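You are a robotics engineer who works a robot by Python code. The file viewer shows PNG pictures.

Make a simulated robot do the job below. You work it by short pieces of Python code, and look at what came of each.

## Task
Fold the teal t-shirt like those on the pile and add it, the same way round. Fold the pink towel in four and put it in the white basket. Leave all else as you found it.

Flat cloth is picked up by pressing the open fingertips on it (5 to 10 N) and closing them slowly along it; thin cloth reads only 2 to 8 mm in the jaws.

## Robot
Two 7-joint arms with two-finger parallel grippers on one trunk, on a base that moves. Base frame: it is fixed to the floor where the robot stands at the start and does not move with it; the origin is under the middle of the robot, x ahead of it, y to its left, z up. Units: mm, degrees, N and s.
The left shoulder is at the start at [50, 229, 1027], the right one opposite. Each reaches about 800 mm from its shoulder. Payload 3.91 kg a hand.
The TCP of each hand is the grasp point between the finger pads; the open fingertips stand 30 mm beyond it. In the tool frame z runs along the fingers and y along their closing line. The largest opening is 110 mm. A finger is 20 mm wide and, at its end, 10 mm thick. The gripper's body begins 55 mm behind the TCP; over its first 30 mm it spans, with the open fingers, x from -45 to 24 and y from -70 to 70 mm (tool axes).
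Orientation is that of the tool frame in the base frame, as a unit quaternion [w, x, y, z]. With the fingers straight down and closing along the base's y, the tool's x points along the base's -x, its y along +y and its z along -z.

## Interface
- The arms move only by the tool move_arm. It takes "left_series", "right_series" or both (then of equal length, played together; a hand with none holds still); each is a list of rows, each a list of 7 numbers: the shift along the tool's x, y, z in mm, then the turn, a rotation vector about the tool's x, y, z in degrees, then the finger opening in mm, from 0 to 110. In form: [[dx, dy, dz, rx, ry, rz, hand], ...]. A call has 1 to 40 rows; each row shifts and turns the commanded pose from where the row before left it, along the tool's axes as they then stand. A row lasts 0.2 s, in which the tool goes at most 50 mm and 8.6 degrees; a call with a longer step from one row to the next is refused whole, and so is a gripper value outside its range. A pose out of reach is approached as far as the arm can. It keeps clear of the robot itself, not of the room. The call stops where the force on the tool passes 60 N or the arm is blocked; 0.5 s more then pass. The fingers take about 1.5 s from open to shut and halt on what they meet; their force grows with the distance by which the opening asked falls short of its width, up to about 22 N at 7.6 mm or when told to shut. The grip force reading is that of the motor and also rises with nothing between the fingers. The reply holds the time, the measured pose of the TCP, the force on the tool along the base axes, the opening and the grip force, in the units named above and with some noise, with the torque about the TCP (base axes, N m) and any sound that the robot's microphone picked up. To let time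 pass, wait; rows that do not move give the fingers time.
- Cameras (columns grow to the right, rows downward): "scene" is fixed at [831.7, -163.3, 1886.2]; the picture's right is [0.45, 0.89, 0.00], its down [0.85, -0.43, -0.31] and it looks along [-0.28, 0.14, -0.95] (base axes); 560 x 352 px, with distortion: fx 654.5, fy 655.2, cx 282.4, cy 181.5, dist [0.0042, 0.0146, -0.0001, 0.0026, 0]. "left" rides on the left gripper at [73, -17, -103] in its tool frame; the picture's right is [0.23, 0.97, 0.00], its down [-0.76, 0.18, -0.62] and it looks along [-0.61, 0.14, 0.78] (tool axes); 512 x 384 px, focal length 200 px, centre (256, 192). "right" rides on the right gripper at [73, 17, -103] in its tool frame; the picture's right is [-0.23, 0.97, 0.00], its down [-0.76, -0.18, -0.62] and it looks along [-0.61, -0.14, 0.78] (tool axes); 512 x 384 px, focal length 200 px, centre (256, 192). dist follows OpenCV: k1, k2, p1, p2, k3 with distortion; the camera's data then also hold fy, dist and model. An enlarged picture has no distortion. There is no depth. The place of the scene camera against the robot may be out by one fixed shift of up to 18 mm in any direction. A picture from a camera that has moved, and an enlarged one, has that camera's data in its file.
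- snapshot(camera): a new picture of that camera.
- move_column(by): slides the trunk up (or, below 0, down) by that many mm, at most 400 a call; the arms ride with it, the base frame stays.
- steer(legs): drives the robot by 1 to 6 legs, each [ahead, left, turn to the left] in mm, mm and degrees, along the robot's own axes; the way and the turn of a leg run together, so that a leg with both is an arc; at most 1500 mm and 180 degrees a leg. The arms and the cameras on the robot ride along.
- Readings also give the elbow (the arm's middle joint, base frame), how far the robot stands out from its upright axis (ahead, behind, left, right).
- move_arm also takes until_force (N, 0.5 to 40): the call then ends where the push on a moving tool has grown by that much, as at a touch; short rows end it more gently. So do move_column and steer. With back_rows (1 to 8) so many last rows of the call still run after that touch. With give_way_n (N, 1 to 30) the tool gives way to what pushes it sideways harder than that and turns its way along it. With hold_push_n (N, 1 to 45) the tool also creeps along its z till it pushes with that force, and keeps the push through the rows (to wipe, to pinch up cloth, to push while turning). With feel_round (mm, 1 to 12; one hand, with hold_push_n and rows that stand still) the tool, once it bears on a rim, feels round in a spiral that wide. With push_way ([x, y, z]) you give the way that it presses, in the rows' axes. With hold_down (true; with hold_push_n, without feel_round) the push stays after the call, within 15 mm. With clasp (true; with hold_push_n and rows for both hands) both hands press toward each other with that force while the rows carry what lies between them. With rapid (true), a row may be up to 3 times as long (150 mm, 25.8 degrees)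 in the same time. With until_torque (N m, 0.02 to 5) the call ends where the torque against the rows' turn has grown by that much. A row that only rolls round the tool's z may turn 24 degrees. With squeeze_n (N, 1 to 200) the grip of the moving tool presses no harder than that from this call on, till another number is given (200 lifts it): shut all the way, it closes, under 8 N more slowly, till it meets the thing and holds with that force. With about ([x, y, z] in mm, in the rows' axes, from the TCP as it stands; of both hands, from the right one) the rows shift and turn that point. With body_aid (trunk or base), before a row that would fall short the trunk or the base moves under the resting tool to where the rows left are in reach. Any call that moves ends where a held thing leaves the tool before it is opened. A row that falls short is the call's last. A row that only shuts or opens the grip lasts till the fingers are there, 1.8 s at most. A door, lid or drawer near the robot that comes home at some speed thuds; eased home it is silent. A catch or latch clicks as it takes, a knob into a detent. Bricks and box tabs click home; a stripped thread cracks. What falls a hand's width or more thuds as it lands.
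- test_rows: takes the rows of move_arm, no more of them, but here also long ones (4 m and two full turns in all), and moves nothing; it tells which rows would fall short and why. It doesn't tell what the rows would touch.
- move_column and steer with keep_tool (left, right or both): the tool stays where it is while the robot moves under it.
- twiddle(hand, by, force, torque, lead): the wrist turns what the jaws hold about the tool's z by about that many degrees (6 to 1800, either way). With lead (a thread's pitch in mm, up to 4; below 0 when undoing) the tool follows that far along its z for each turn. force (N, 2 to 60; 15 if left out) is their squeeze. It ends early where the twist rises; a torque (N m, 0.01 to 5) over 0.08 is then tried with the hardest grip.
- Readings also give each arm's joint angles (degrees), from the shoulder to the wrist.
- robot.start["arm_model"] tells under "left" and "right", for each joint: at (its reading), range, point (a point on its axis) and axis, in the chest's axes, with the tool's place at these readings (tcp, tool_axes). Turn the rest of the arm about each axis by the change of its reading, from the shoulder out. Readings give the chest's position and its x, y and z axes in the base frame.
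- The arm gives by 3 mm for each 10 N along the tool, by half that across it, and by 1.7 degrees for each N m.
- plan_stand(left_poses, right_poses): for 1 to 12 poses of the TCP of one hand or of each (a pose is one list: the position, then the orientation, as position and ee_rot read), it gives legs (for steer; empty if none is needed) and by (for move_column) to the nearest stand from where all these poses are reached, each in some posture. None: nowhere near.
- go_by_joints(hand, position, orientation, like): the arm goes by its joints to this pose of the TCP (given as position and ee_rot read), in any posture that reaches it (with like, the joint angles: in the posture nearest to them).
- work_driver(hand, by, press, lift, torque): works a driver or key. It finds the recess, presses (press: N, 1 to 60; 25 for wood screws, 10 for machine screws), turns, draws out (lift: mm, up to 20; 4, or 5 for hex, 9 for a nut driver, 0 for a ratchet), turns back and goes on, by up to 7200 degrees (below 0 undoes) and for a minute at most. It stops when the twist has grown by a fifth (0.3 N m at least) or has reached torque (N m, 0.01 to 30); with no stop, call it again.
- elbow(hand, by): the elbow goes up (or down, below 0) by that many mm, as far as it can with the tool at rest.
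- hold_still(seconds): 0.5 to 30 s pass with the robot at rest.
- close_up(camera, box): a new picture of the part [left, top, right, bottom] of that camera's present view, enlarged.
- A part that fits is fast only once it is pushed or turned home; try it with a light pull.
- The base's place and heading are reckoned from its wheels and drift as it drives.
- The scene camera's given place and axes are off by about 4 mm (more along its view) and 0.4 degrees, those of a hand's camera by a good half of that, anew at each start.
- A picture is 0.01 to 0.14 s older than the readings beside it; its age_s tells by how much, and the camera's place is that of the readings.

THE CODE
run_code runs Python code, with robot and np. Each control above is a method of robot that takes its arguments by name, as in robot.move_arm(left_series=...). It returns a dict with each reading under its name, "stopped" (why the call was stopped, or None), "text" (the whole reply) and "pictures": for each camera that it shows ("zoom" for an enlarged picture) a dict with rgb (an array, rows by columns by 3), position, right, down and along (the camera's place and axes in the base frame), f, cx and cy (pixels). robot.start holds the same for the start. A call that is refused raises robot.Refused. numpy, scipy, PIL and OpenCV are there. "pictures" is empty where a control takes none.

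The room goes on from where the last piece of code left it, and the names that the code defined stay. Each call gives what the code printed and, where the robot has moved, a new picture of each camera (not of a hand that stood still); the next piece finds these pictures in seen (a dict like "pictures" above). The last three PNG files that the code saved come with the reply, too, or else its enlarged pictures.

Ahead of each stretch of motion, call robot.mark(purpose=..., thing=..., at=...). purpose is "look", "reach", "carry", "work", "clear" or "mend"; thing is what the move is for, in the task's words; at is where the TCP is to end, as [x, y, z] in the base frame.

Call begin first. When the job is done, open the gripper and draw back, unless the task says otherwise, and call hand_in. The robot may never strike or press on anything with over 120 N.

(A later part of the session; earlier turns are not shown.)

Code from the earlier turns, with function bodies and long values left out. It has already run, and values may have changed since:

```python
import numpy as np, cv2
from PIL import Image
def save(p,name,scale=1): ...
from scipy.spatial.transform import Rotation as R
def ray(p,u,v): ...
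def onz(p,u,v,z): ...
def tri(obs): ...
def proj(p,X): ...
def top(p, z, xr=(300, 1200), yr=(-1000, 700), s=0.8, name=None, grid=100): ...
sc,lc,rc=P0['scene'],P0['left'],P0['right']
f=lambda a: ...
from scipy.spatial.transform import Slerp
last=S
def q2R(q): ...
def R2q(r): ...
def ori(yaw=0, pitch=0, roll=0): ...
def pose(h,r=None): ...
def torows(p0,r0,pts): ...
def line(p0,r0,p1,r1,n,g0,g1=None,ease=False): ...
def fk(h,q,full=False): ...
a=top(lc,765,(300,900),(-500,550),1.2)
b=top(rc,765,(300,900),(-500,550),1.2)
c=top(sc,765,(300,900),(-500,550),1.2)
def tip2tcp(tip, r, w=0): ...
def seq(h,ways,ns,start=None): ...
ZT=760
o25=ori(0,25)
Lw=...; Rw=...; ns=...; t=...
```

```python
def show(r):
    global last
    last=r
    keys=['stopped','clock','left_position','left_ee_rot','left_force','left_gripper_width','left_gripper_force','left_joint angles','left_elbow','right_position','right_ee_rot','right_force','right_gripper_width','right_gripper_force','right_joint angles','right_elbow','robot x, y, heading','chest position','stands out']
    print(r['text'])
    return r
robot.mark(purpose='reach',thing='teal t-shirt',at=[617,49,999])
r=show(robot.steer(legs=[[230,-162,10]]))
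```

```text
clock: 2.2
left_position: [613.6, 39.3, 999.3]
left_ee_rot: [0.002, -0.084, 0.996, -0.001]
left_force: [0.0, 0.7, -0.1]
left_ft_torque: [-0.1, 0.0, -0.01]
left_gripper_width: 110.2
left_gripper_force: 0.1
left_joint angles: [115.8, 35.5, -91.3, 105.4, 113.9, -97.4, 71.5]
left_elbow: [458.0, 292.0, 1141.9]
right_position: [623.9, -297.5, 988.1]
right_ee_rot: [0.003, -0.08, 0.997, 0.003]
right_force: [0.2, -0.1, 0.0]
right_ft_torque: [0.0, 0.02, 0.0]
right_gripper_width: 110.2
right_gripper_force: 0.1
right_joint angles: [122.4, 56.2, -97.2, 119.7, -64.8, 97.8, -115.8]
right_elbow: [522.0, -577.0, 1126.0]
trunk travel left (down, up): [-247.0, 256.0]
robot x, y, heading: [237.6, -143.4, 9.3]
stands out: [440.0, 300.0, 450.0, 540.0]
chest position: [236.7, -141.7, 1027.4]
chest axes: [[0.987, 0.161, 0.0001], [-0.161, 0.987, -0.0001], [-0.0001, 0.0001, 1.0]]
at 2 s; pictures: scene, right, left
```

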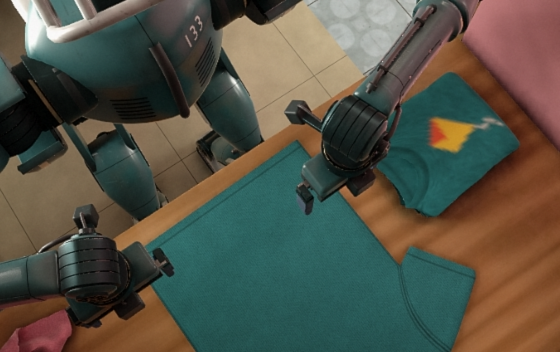

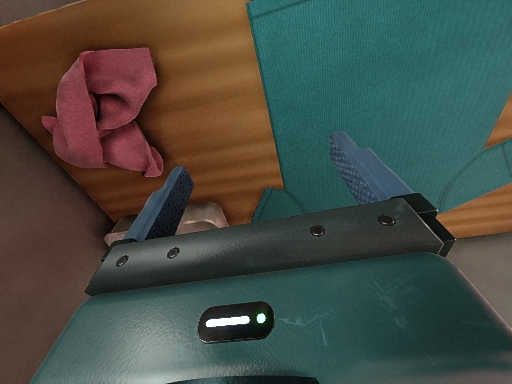

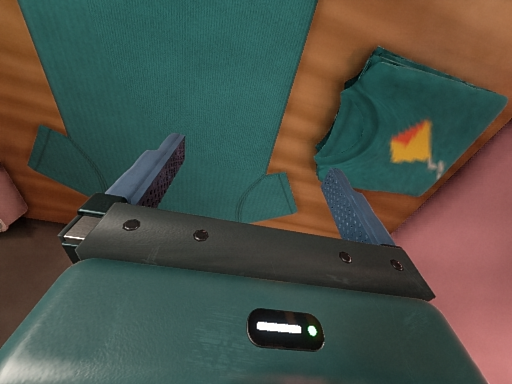

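```python
P1=dict(seen)
TH=np.radians(10.0); H=np.array([494.,-123.])
eu=np.array([np.cos(TH),np.sin(TH)]); ev=np.array([-np.sin(TH),np.cos(TH)])
def W(u,v,z): 
    xy=H+u*eu+v*ev; return np.array([xy[0],xy[1],z])
def UV(X):
    d=np.asarray(X)[:2]-H; return np.array([d@eu,d@ev,X[2]]).round(1)
def topuv(p,z,ur=(-100,650),vr=(-650,600),s=1.1,name=None,grid=50,shift=(0,0,0)):
    us=np.arange(ur[1],ur[0],-1/s); vs=np.arange(vr[1],vr[0],-1/s)
    V,U=np.meshgrid(vs,us); P=np.stack([H[0]+U*eu[0]+V*ev[0],H[1]+U*eu[1]+V*ev[1],np.full_like(U,z)],-1)-np.array(shift)
    u,v,w=proj(p,P); u=np.where(w>1,u,-10); v=np.where(w>1,v,-10)
    im=np.ascontiguousarray(cv2.remap(np.asarray(p['rgb']).astype(np.uint8),u.astype(np.float32),v.astype(np.float32),cv2.INTER_CUBIC))
    if grid:
        ov=im.copy();tx=[]
        for x in range(int(np.ceil(ur[0]/grid))*grid,int(ur[1])+1,grid):
            r=int(round((ur[1]-x)*s)); cv2.line(ov,(0,r),(im.shape[1],r),(255,255,255),1); tx.append((str(x),(2,r-2)))
        for y in range(int(np.ceil(vr[0]/grid))*grid,int(vr[1])+1,grid):
            c=int(round((vr[1]-y)*s)); cv2.line(ov,(c,0),(c,im.shape[0]),(255,255,255),1); tx.append((str(y),(c+2,12)))
        im=cv2.addWeighted(im,0.82,ov,0.18,0)
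        for t,o in tx: cv2.putText(im,t,o,0,0.4,(255,255,0),1)
    if name: Image.fromarray(im).save(name)
    return im
topuv(P1['left'],760,name='a.png');topuv(P1['right'],760,name='b.png');
z=robot.close_up(camera='right',box=[20,30,200,190]); save(z['pictures']['zoom'],'c.png',2); ztow=z['pictures']['zoom']
```

```text
at 2 s; pictures: a.png, b.png, c.png
```

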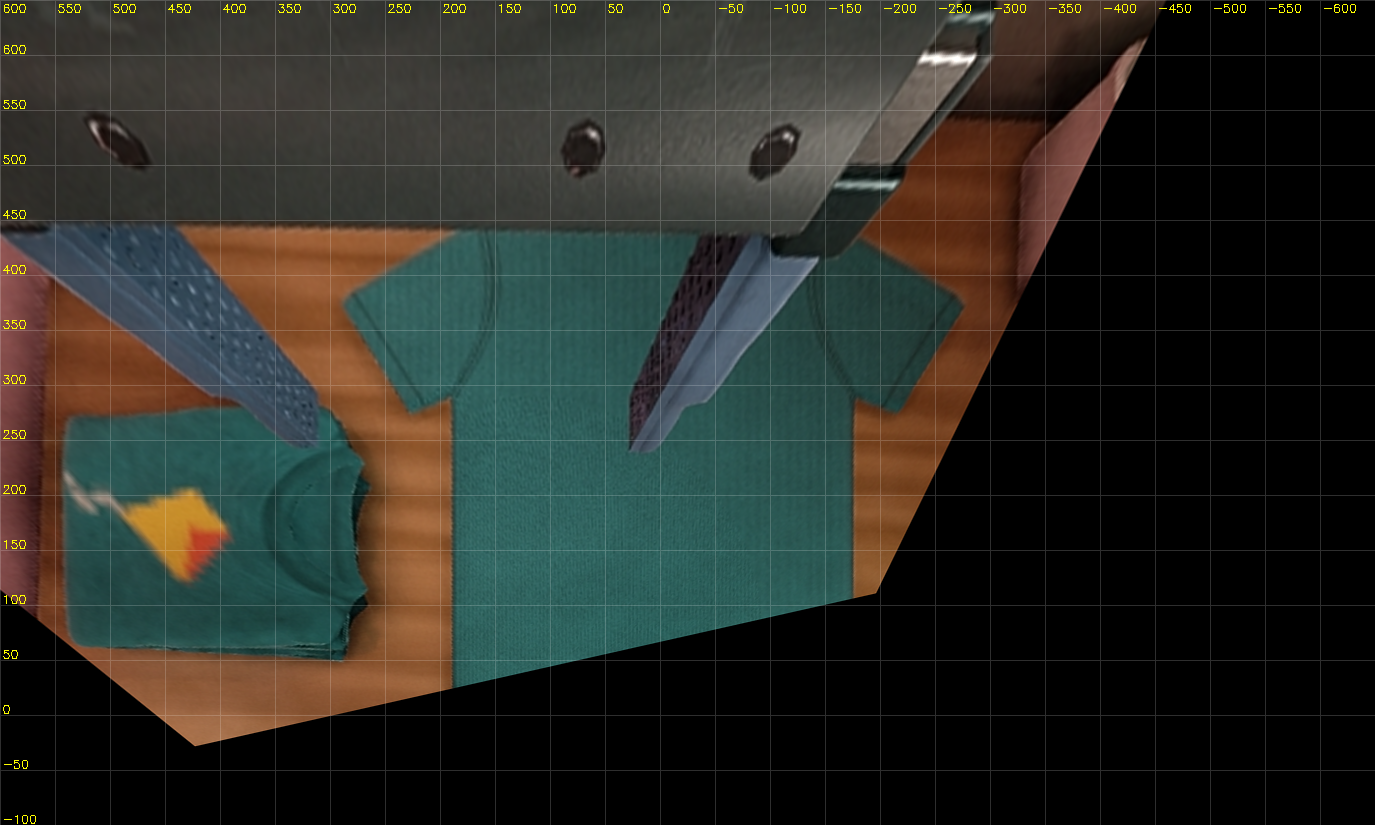

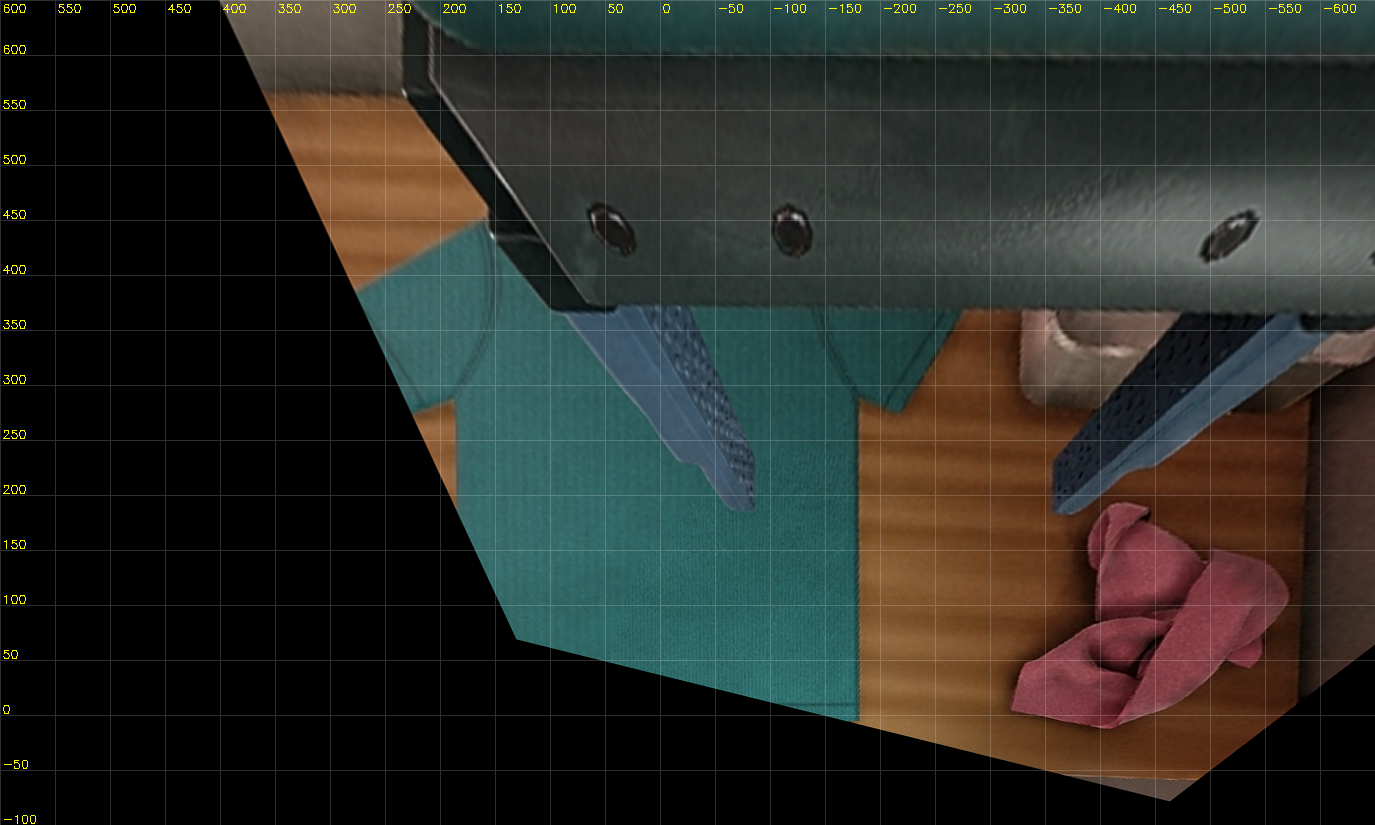

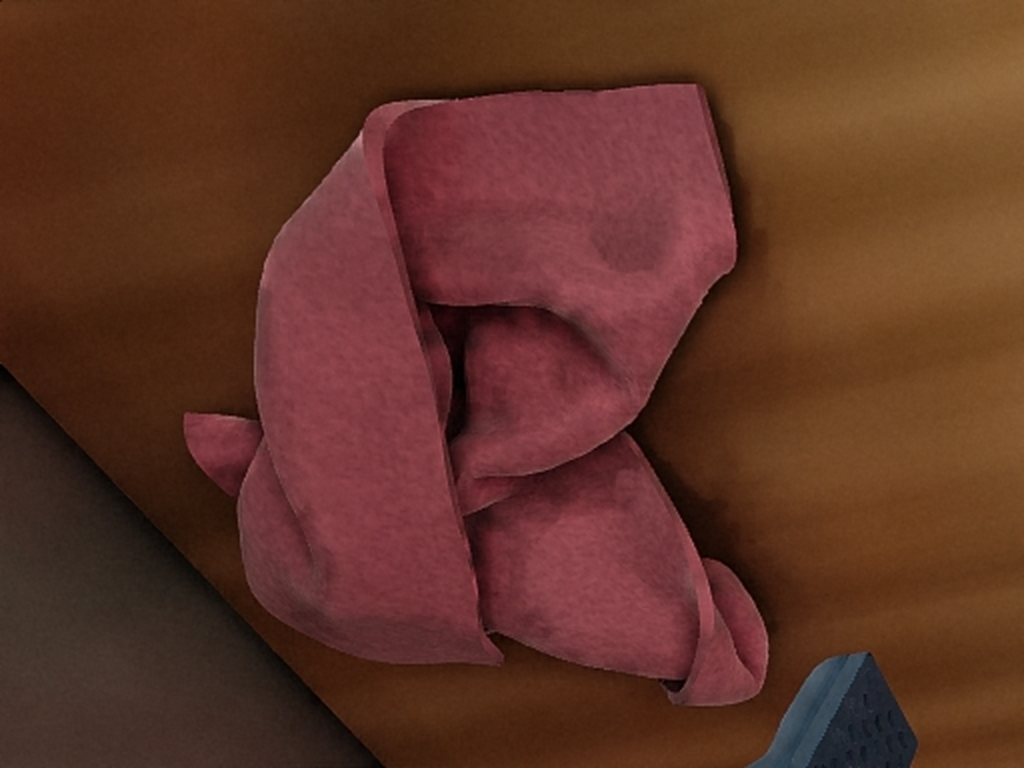

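```python
from scipy.interpolate import PchipInterpolator, CubicSpline
from scipy.spatial.transform import RotationSpline
def O(yaw=0,pitch=0,roll=0): return ori(np.degrees(TH)+yaw,pitch,roll)
def curve(h,ways,start=None):
    # ways: (t, tcp, rot, grip), t in (0,1]; smooth path from the present pose
    p,r=start[:2] if start else pose(h); g=start[2] if start else GR[h]
    ts=[0]+[w[0] for w in ways]
    ps=PchipInterpolator(ts,np.array([p]+[w[1] for w in ways],float)); gs=PchipInterpolator(ts,[g]+[w[3] for w in ways])
    sl=Slerp(ts,R.concatenate([r]+[w[2] for w in ways]))
    return lambda t:(ps(t),sl(min(max(t,0),1)),float(np.clip(gs(t),0,110)))
GR={'left':110,'right':110}
def mk(fl=None,fr=None,vmax=42,wmax=7.8,nmin=2,ease=0.5,tail=0):
    fs={h:fn for h,fn in (('left',fl),('right',fr)) if fn}
    for n in range(nmin,200):
        t=np.arange(1,n+1)/n; t=(1-ease)*t+ease*(3*t*t-2*t**3); t[-1]=1
        out={}; ok=True
        for h,fn in fs.items():
            p0,r0,_=fn(0.0); rows=torows(p0,r0,[fn(x) for x in t]); a=np.array(rows)
            if np.linalg.norm(a[:,:3],axis=1).max()>vmax or np.linalg.norm(a[:,3:6],axis=1).max()>wmax: ok=False;break
            out[h+'_series']=rows+[[0,0,0,0,0,0,rows[-1][6]]]*tail
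        if ok: return out
def test(m):
    n=len(next(iter(m.values())))
    if n>40:
        print('rows',n,'(testing first 40)'); m={k:v[:40] for k,v in m.items()}
    t=robot.test_rows(**m); print('rows',n,t['text'][:900]); return 'every row' in t['text']
def state(r):
    print('stopped',r['stopped'],'t',r['clock'], [l for l in r['text'].split('\n') if any(w in l.lower() for w in ('sound','short','heard','thud','left the'))])
    for h in ('left','right'):
        p,o=pose(h,r); tip=p+30*o.as_matrix()[:,2]
        print(' ',h,'tip uvz',UV(tip),'F',r[h+'_force'],'w',r[h+'_gripper_width'],'gf',r[h+'_gripper_force'],'elbow',UV(r[h+'_elbow']),'q',np.round(r[h+'_joint angles']).astype(int).tolist())
def go(m,**kw):
    global last
    n=len(next(iter(m.values())))
    for i in range(0,n,40):
        r=robot.move_arm(**{k:v[i:i+40] for k,v in m.items()},**kw); last=r
        for k,v in m.items(): GR[k[:-7]]=v[i:i+40][-1][6]
        if r['stopped']: break
    state(r); return r
def T(u,v,z,o,w=0): return tip2tcp(W(u,v,z),o,w)
ZT=758
oL=O(0,25); oR=O()
fl=curve('left',[(0.6,T(320,235,ZT+130,O(0,16)),O(0,16),55),(1,T(364,253,ZT+25,oL),oL,34)])
fr=curve('right',[(0.6,T(45,60,ZT+140,oR),oR,55),(1,T(16,163,ZT+25,oR),oR,34)])
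m=mk(fl,fr)
if test(m):
    robot.mark(purpose='reach',thing='teal t-shirt',at=T(375,253,ZT,oL).tolist())
    r=go(m)
```

```text
rows 13 every row is in reach
stopped None t 5.3 []
  left tip uvz [364.3 252.3 786.9] F [-0.8, 0.1, 0.0] w 34.2 gf 0.1 elbow [  44.4  441.7 1040. ] q [93, 42, -102, 85, 74, -62, 50]
  right tip uvz [ 16.7 162.9 782.5] F [0.1, -0.3, 0.3] w 34.2 gf 0.0 elbow [  76.1 -109.8 1112.9] q [107, -15, -107, 98, -76, 68, -74]
at 5 s; pictures: scene, right, left
```

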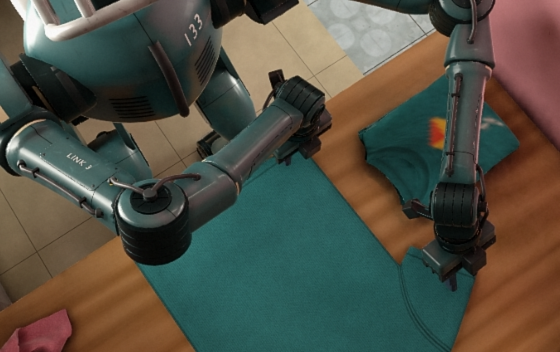

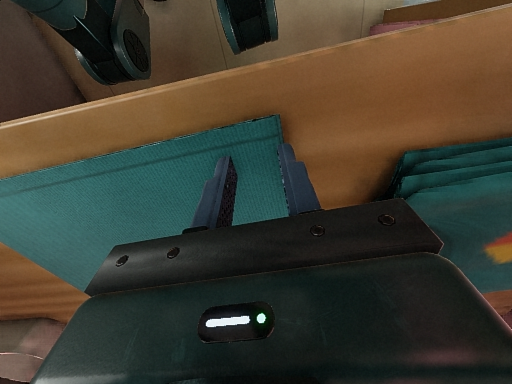

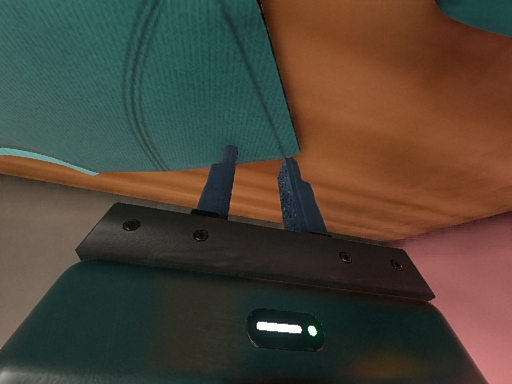

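```python
P2=dict(seen)
print('sleeve corner',[UV(x) if i==0 else x for i,x in enumerate(tri([(P2['left'],299.5,152),(P1['left'],297,212)]))])
print('hem corner',[UV(x) if i==0 else x for i,x in enumerate(tri([(P2['right'],280,114.5),(rc,f(1072),f(303))]))])
for z in (752,758,764):
    print(z,UV(onz(P2['left'],299.5,152,z)),UV(onz(P1['left'],297,212,z)),UV(onz(P2['right'],280,114.5,z)))
topuv(P2['left'],760,(250,600),(-150,400),2.2,name='a.png');topuv(P2['right'],760,(-100,150),(-50,400),2.5,name='b.png');
z=robot.close_up(camera='right',box=[200,95,330,190]); save(z['pictures']['zoom'],'c.png',2)
```

```text
sleeve corner [array([381.6, 293.4, 755. ]), [0.7, 0.7]]
hem corner [array([-7.000e-01,  1.854e+02,  7.541e+02]), [3.3, 3.3]]
752 [385.4 295.6 752. ] [384.  294.1 752. ] [ -3.1 187.  752. ]
758 [378.5 292.6 758. ] [378.6 291.2 758. ] [ -5.1 186.8 758. ]
764 [371.6 289.7 764. ] [373.3 288.2 764. ] [ -7.1 186.5 764. ]
at 5 s; pictures: a.png, b.png, c.png
```

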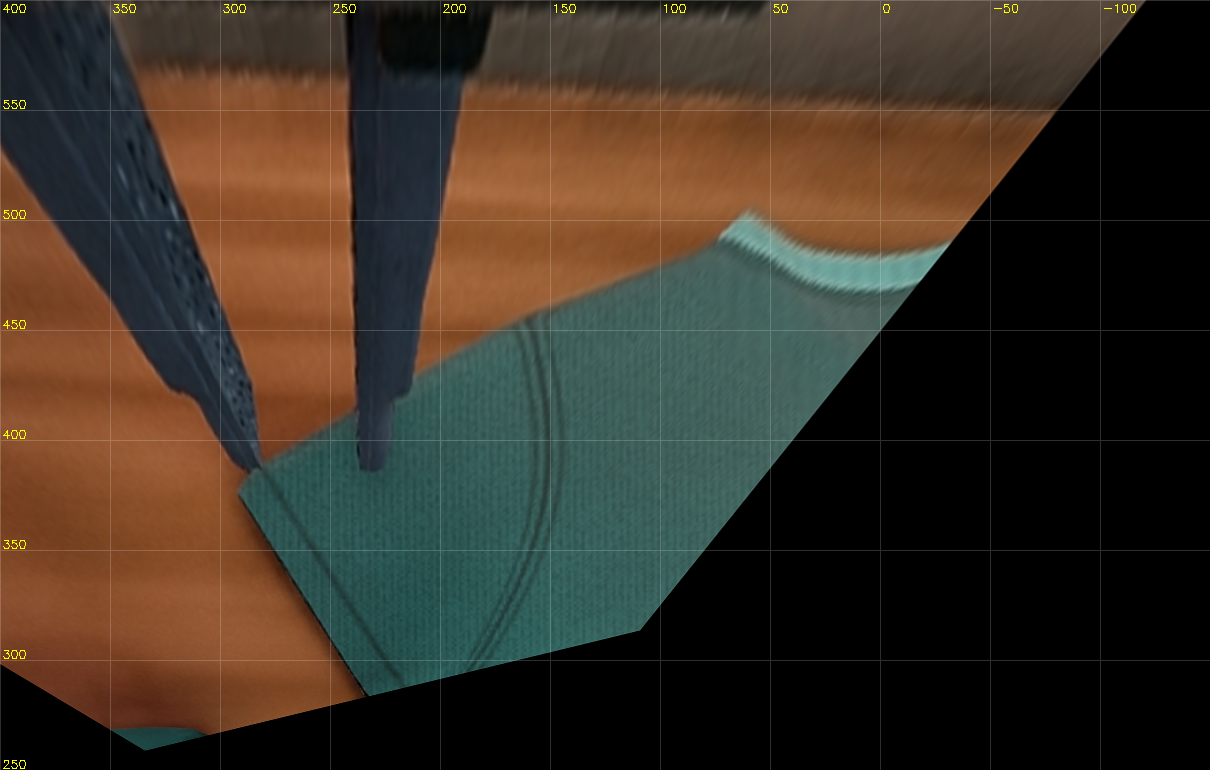

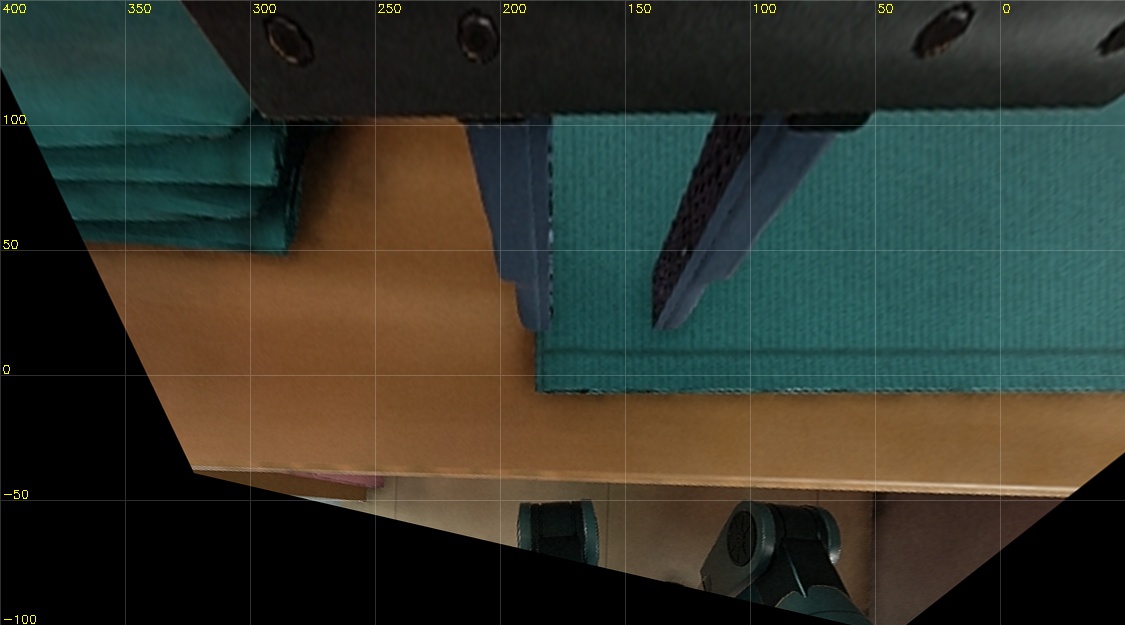

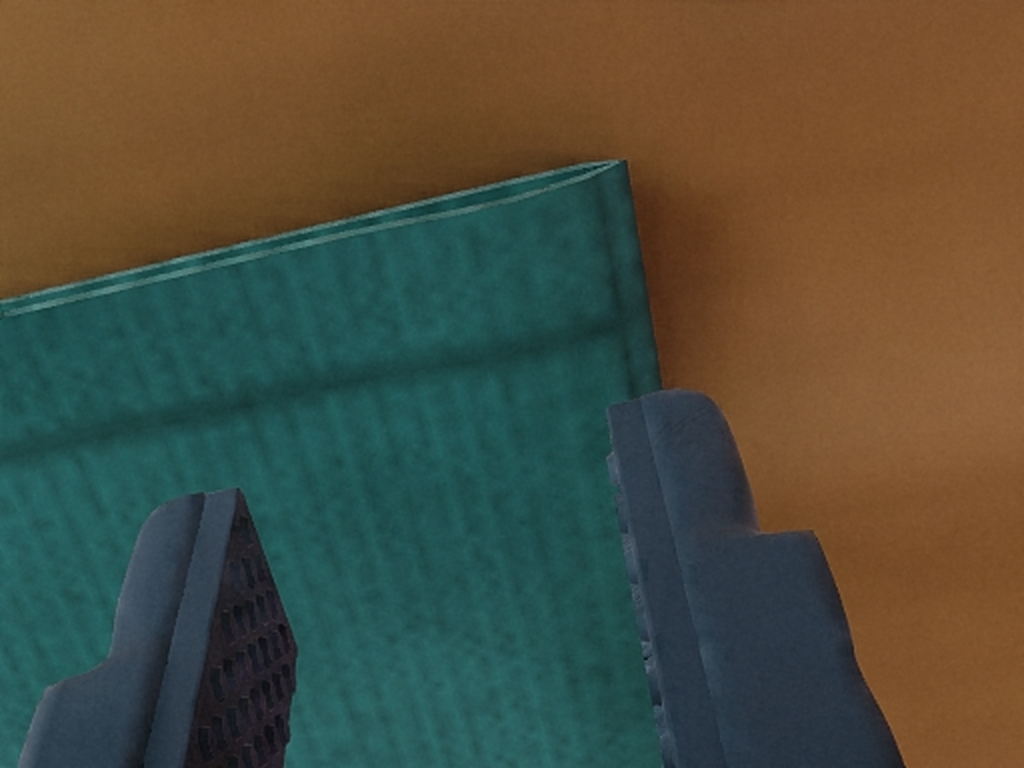

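```python
fl=curve('left',[(1,T(378,257,760,oL),oL,34)])
fr=curve('right',[(1,T(14,161,760,oR),oR,34)])
r=go(mk(fl,fr,vmax=15))
def still(g,n): return [[0,0,0,0,0,0,g]]*n
r=go({'left_series':still(34,6),'right_series':still(34,6)},hold_push_n=7)
print(r['text'])
```

```text
stopped None t 6.1 []
  left tip uvz [378.  256.5 768. ] F [-2.3, -0.7, 6.8] w 34.2 gf 0.1 elbow [  50.   433.7 1029. ] q [90, 40, -102, 80, 74, -60, 48]
  right tip uvz [ 14.  161.2 763.8] F [0.9, 0.7, 9.1] w 34.2 gf 0.0 elbow [  77.8 -106.1 1104. ] q [105, -16, -109, 98, -78, 66, -72]
stopped None t 7.7 []
  left tip uvz [378.1 256.6 768.1] F [-1.9, -0.4, 5.3] w 34.2 gf 0.0 elbow [  50.   433.7 1029. ] q [90, 40, -102, 80, 74, -60, 48]
  right tip uvz [ 13.7 161.  763.9] F [0.3, -0.1, 8.4] w 34.2 gf 0.1 elbow [  77.5 -107.  1104. ] q [105, -15, -109, 98, -78, 65, -72]
clock: 7.7
left_position: [809.2, 193.1, 795.3]
left_ee_rot: [0.217, -0.084, 0.972, 0.019]
left_force: [-1.9, -0.4, 5.3]
left_mean force: [-2.27, -0.57, 6.35]
left_ft_torque: [-0.05, -0.03, -0.03]
left_gripper_width: 34.2
left_gripper_force: 0.0
left_joint angles: [90.0, 39.7, -102.2, 80.0, 73.5, -59.8, 47.6]
left_elbow: [467.9, 312.8, 1029.0]
right_position: [479.5, 37.8, 793.9]
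right_ee_rot: [0.001, -0.084, 0.996, 0.002]
right_force: [0.3, -0.1, 8.4]
right_mean force: [0.81, 0.63, 7.26]
right_ft_torque: [-0.12, -0.08, 0.01]
right_gripper_width: 34.2
right_gripper_force: 0.1
right_joint angles: [105.2, -15.3, -109.1, 98.1, -77.6, 65.4, -72.3]
right_elbow: [588.9, -214.9, 1104.0]
left joints allow a turn about the tool's z of: [220.0, -130.0]
right joints allow a turn about the tool's z of: [150.0, -100.0]
trunk travel left (down, up): [-253.0, 250.0]
robot x, y, heading: [238.1, -143.7, 9.3]
stands out: [640.0, 300.0, 480.0, 300.0]
chest position: [236.8, -142.7, 1032.8]
chest axes: [[0.9869, 0.1611, 0.001], [-0.1611, 0.9869, 0.0004], [-0.001, -0.0006, 1.0]]
at 8 s; pictures: scene, right, left
```

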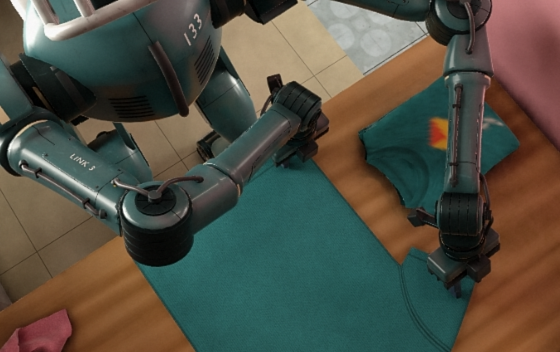

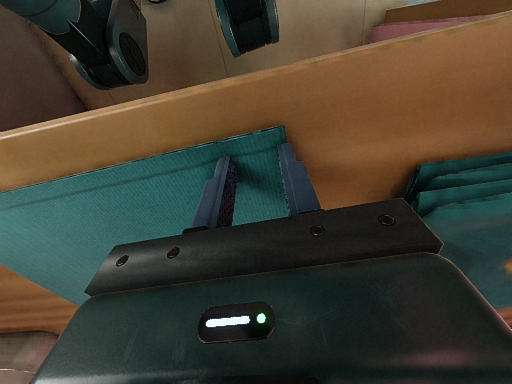

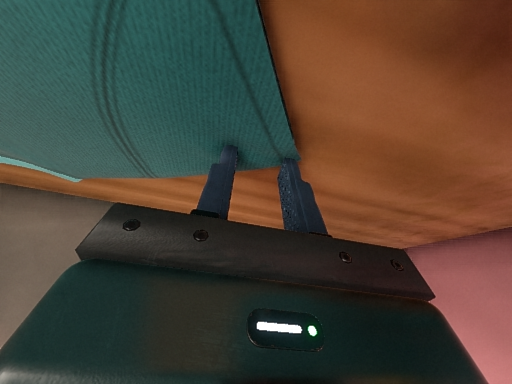

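```python
ZC=764
def closing(g0,comp=0.0,n=7,tail=2,pre=0):
    gs=np.linspace(g0,0,n+1)[1:]
    return still(g0,pre)+[[0,comp/n,0,0,0,0,float(g)] for g in gs]+still(0,tail)
robot.mark(purpose='work',thing='teal t-shirt',at=T(375,-35,ZC+10,oL).tolist())
r=go({'left_series':closing(34,-14),'right_series':closing(34,-14)},hold_push_n=7)
z=robot.close_up(camera='right',box=[190,95,330,200]); save(z['pictures']['zoom'],'a.png',1.5)
z=robot.close_up(camera='left',box=[190,95,330,200]); save(z['pictures']['zoom'],'b.png',1.5)
```

```text
stopped None t 9.7 []
  left tip uvz [378.7 244.3 768.3] F [-1.2, 1.6, 6.5] w 3.6 gf 4.2 elbow [  54.8  425.9 1028. ] q [90, 38, -102, 80, 73, -61, 50]
  right tip uvz [ 13.3 148.2 764.2] F [0.0, 2.0, 7.7] w 6.1 gf 3.0 elbow [  80.8 -117.8 1106.9] q [106, -13, -110, 101, -78, 65, -71]
at 10 s; pictures: scene, right, left, a.png, b.png
```

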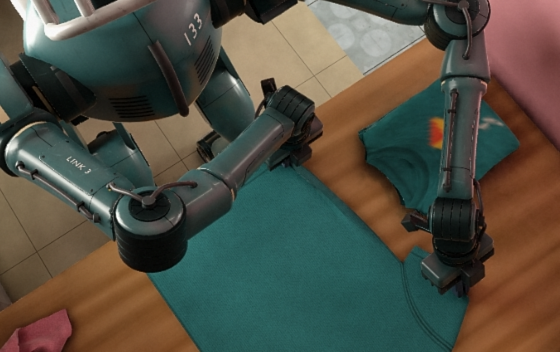

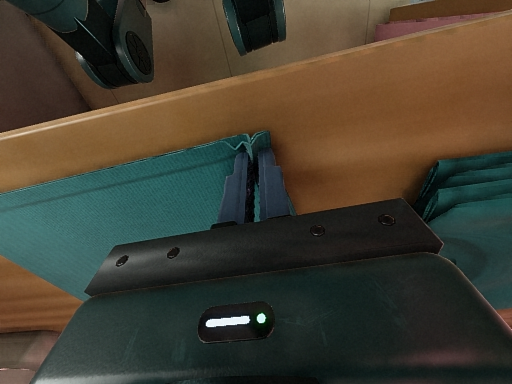

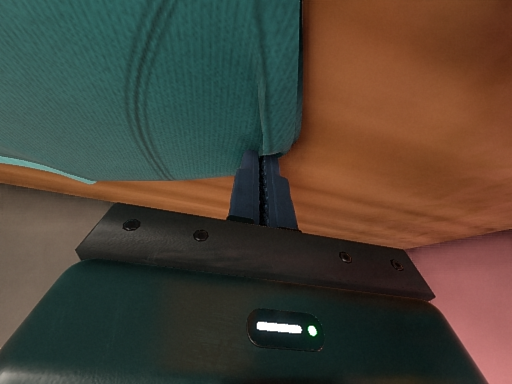

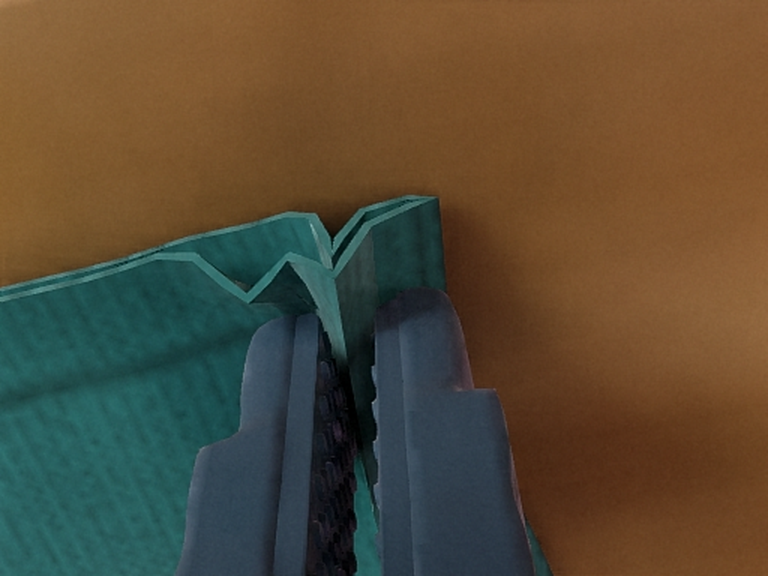

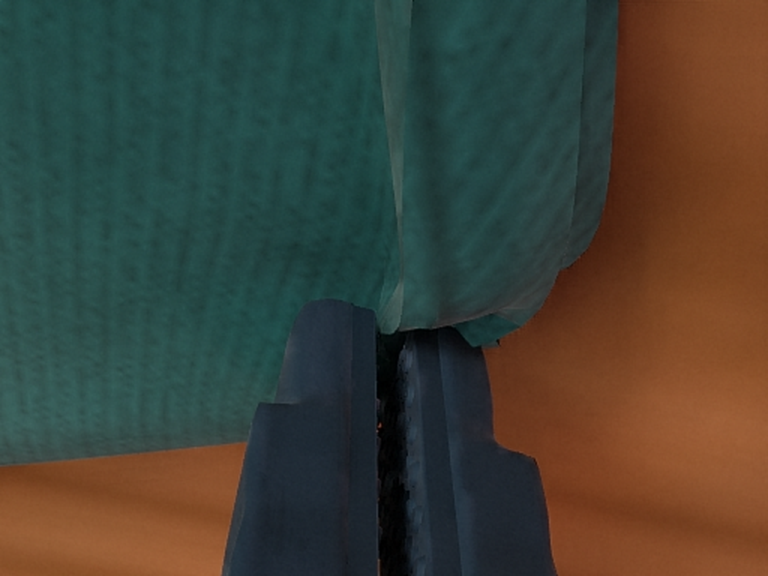

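```python
def arc(h,uv1,z1,o1,hgt,t0=0,t1=1,st=None,g=0):
    # tip path: half ellipse from the start tip to (uv1,z1)
    p,o0=st or pose(h); tip0=p+30*o0.as_matrix()[:,2]
    tip1=tip2tcp(W(uv1[0],uv1[1],z1),o1)+30*o1.as_matrix()[:,2]
    sl=Slerp([0,1],R.concatenate([o0,o1]))
    def fn(t):
        t=t0+(t1-t0)*t; a=np.pi*t; s=0.7*(1-np.cos(a))/2+0.3*t
        tip=tip0+(tip1-tip0)*s+np.array([0,0,hgt*np.sin(a)]); o=sl(min(max(t,0),1))
        return tip-30*o.as_matrix()[:,2],o,g
    return fn
stL,stR=pose('left'),pose('right')
A1=lambda t0,t1:(arc('left',(379,-33),ZC+9,O(0,28,10),118,t0,t1,stL),arc('right',(13,62),ZC+9,O(0,0,25),36,t0,t1,stR))
if test(mk(*A1(0,1),vmax=30)):
    r=go(mk(*A1(0,0.5),vmax=25,nmin=9))
```

```text
rows 17 every row is in reach
stopped None t 12.4 []
  left tip uvz [378.1 105.5 887.6] F [-0.7, 0.2, -0.5] w 2.2 gf 22.2 elbow [  94.9  325.5 1085. ] q [101, 18, -97, 73, 76, -78, 57]
  right tip uvz [ 13.1 103.5 801.6] F [0.5, 0.0, 0.1] w 4.0 gf 21.9 elbow [  87.1 -214.4 1125.9] q [109, 5, -107, 120, -85, 56, -68]
at 12 s; pictures: scene, right, left
```

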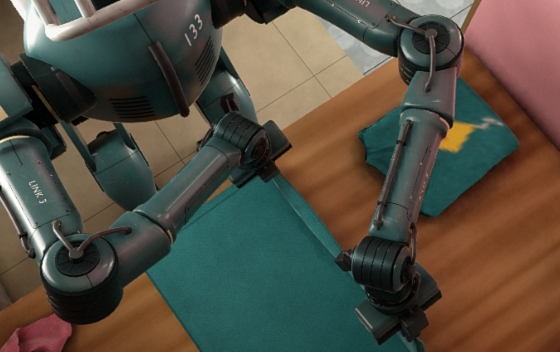

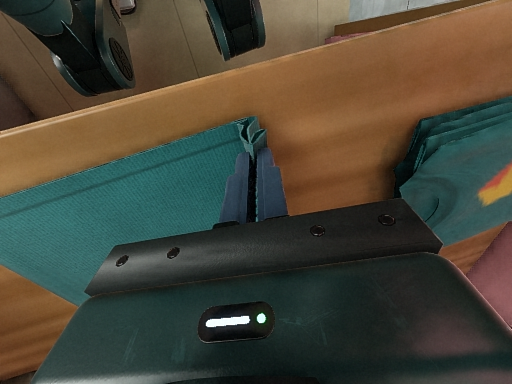

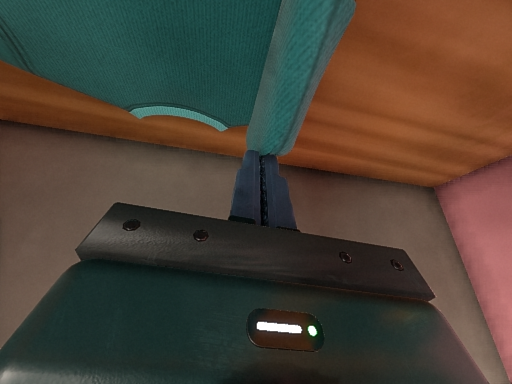

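```python
r=go(mk(*A1(0.5,1),vmax=25,nmin=9))
z=robot.close_up(camera='right',box=[170,80,350,215]); save(z['pictures']['zoom'],'a.png',1.5)
z=robot.close_up(camera='scene',box=[200,150,460,352]); save(z['pictures']['zoom'],'b.png',2)
save(r['pictures']['left'],'c.png',2)
```

```text
stopped None t 15.4 []
  left tip uvz [377.5 -33.9 776. ] F [-1.6, -0.1, 1.7] w 2.2 gf 22.0 elbow [  96.1  170.  1021.9] q [89, -11, -105, 45, 70, -72, 62]
  right tip uvz [ 13.5  61.  770.5] F [0.8, -0.3, 1.9] w 4.0 gf 21.6 elbow [  81.2 -299.7 1089. ] q [102, 21, -115, 131, -106, 43, -65]
Traceback (most recent call last):
  File "code17", line 5, in <module>
    save(r['pictures']['left'],'c.png',2)
         ~~~~~~~~~~~~~^^^^^^^^
KeyError: 'left'
at 16 s; pictures: scene, right, left, a.png, b.png
```

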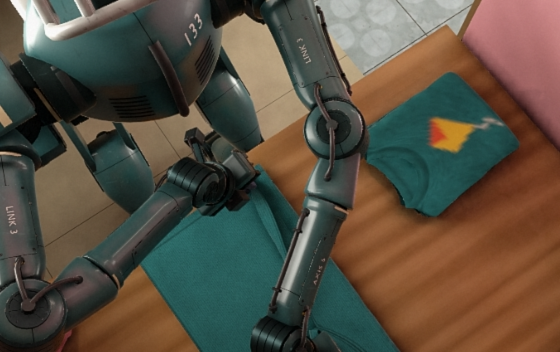

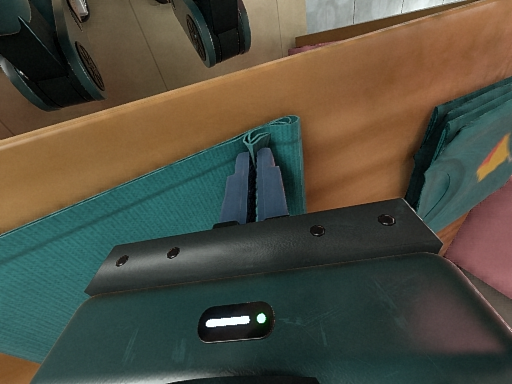

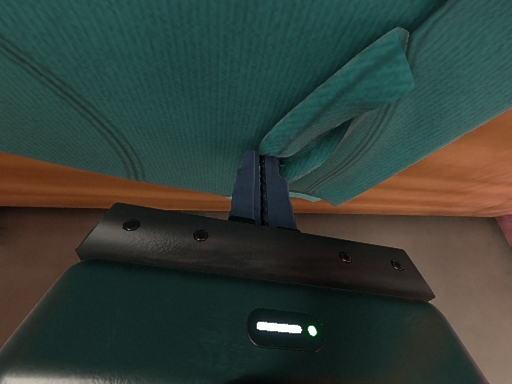

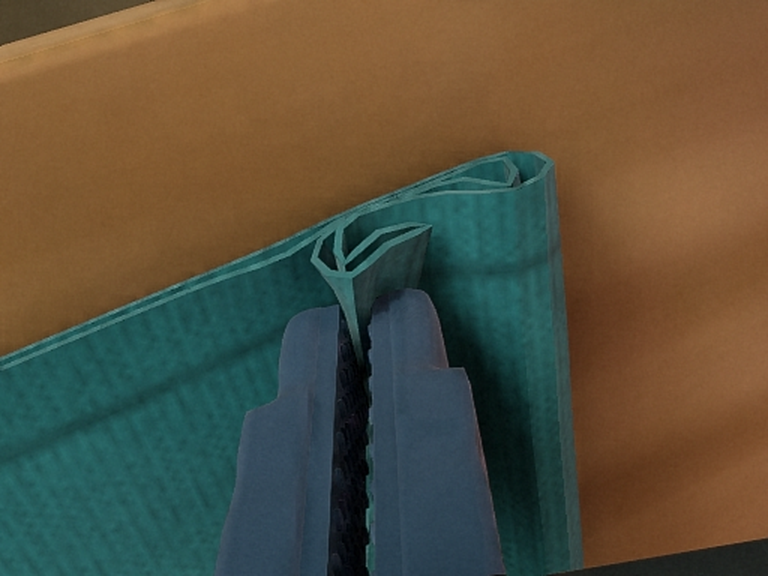

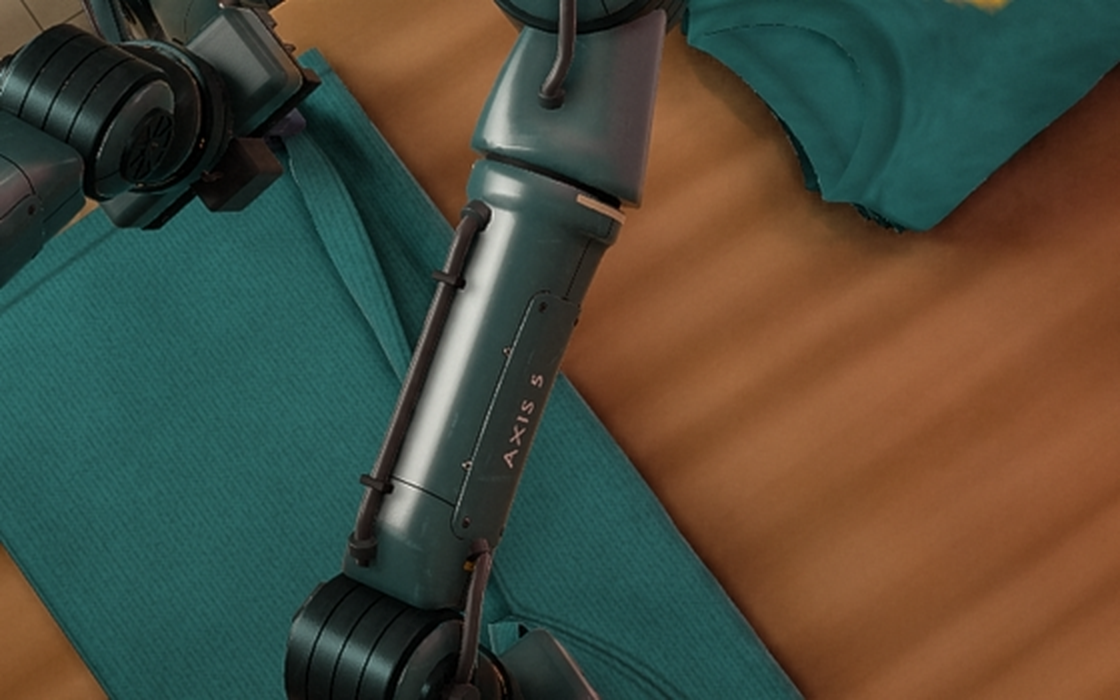

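```python
robot.mark(purpose='clear',thing='teal t-shirt',at=T(377,-45,ZC+14,O(0,28,10)).tolist())
a=O(0,28,10); b=O(0,0,25)
fl=curve('left',[(1,T(377,-48,ZC+13,a),a,40)])
fr=curve('right',[(1,T(13,46,ZC+16,b),b,40)])
r=go(mk(fl,fr,nmin=5,ease=0))
def zoom(cam,box,name,s=1.5):
    z=robot.close_up(camera=cam,box=box)['pictures']['zoom']; save(z,name,s); return z
zoom('right',[170,80,350,215],'a.png'); zoom('left',[180,10,460,220],'b.png');zoom('scene',[200,150,460,352],'c.png',2);
```

```text
stopped None t 17.1 []
  left tip uvz [376.9 -48.1 780.5] F [-0.7, 0.4, 0.3] w 40.3 gf 0.1 elbow [  89.2  148.8 1020. ] q [88, -16, -104, 40, 70, -73, 59]
  right tip uvz [ 13.4  46.4 779.5] F [0.2, 0.1, 0.0] w 39.6 gf 0.0 elbow [  73.2 -315.4 1097.1] q [104, 24, -115, 133, -103, 43, -68]
at 17 s; pictures: scene, right, left, a.png, b.png, c.png
```

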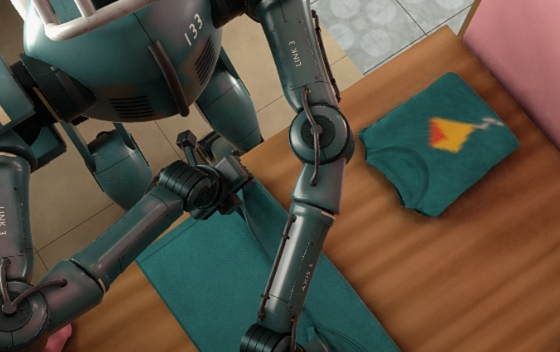

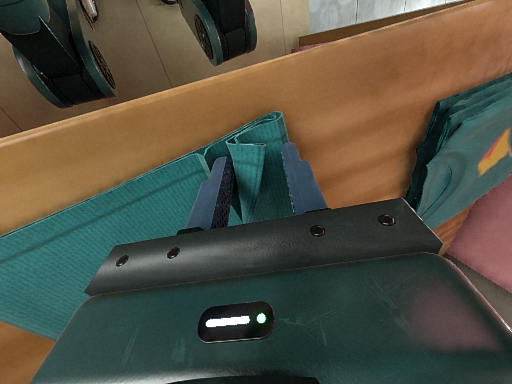

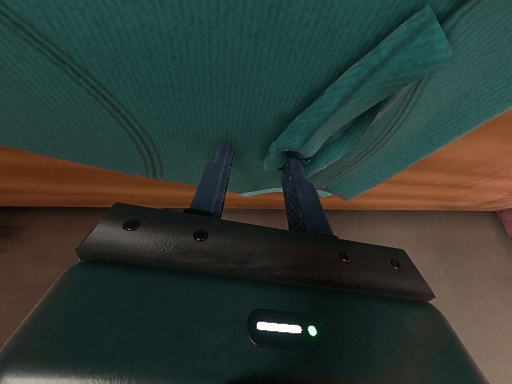

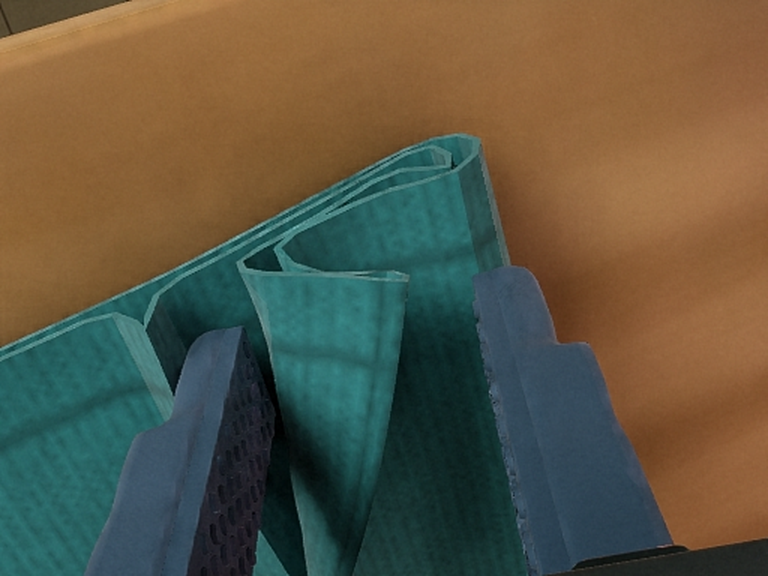

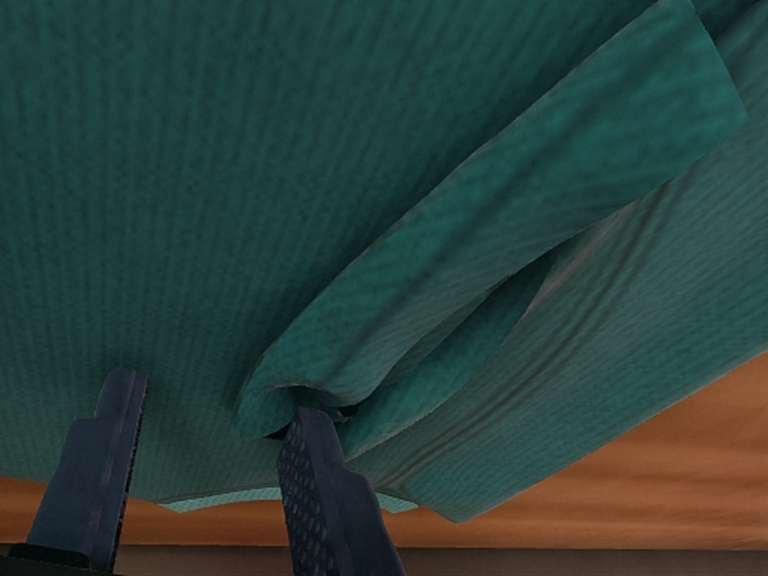

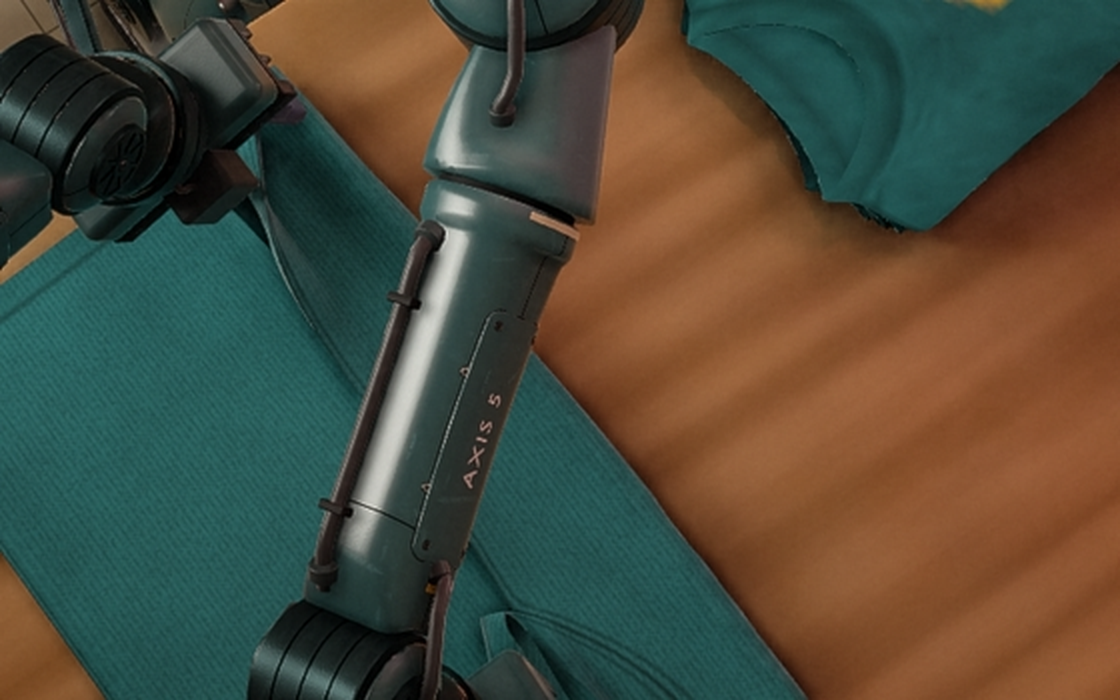

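```python
robot.mark(purpose='work',thing='teal t-shirt',at=T(372,-105,ZC+11,O(0,30,0)).tolist())
a=O(0,30,0); b=O(0,0,0); am=O(0,29,3); bm=O(0,0,6)
fl=curve('left',[(0.5,T(375,-75,ZC+12,am),am,36),(1,T(372,-105,ZC+11,a),a,34)])
fr=curve('right',[(0.5,T(13,22,ZC+15,bm),bm,36),(1,T(13,-8,ZC+13,b),b,34)])
m=mk(fl,fr,nmin=7,ease=0.3)
if test(m):
    r=go(m)
    zoom('right',[170,80,390,245],'a.png'); zoom('left',[180,0,512,240],'b.png');zoom('scene',[200,150,460,352],'c.png',2);
```

```text
rows 7 every row is in reach
stopped None t 19.1 []
  left tip uvz [ 371.8 -105.   779.4] F [-0.6, -0.2, 0.0] w 34.2 gf 0.2 elbow [  80.8  130.7 1010.9] q [86, -19, -100, 37, 68, -67, 64]
  right tip uvz [ 12.5  -8.1 777.2] F [0.2, 0.0, 0.0] w 33.8 gf 0.0 elbow [  77.3 -265.5 1137. ] q [112, 14, -115, 130, -86, 62, -71]
at 19 s; pictures: scene, right, left, a.png, b.png, c.png
```

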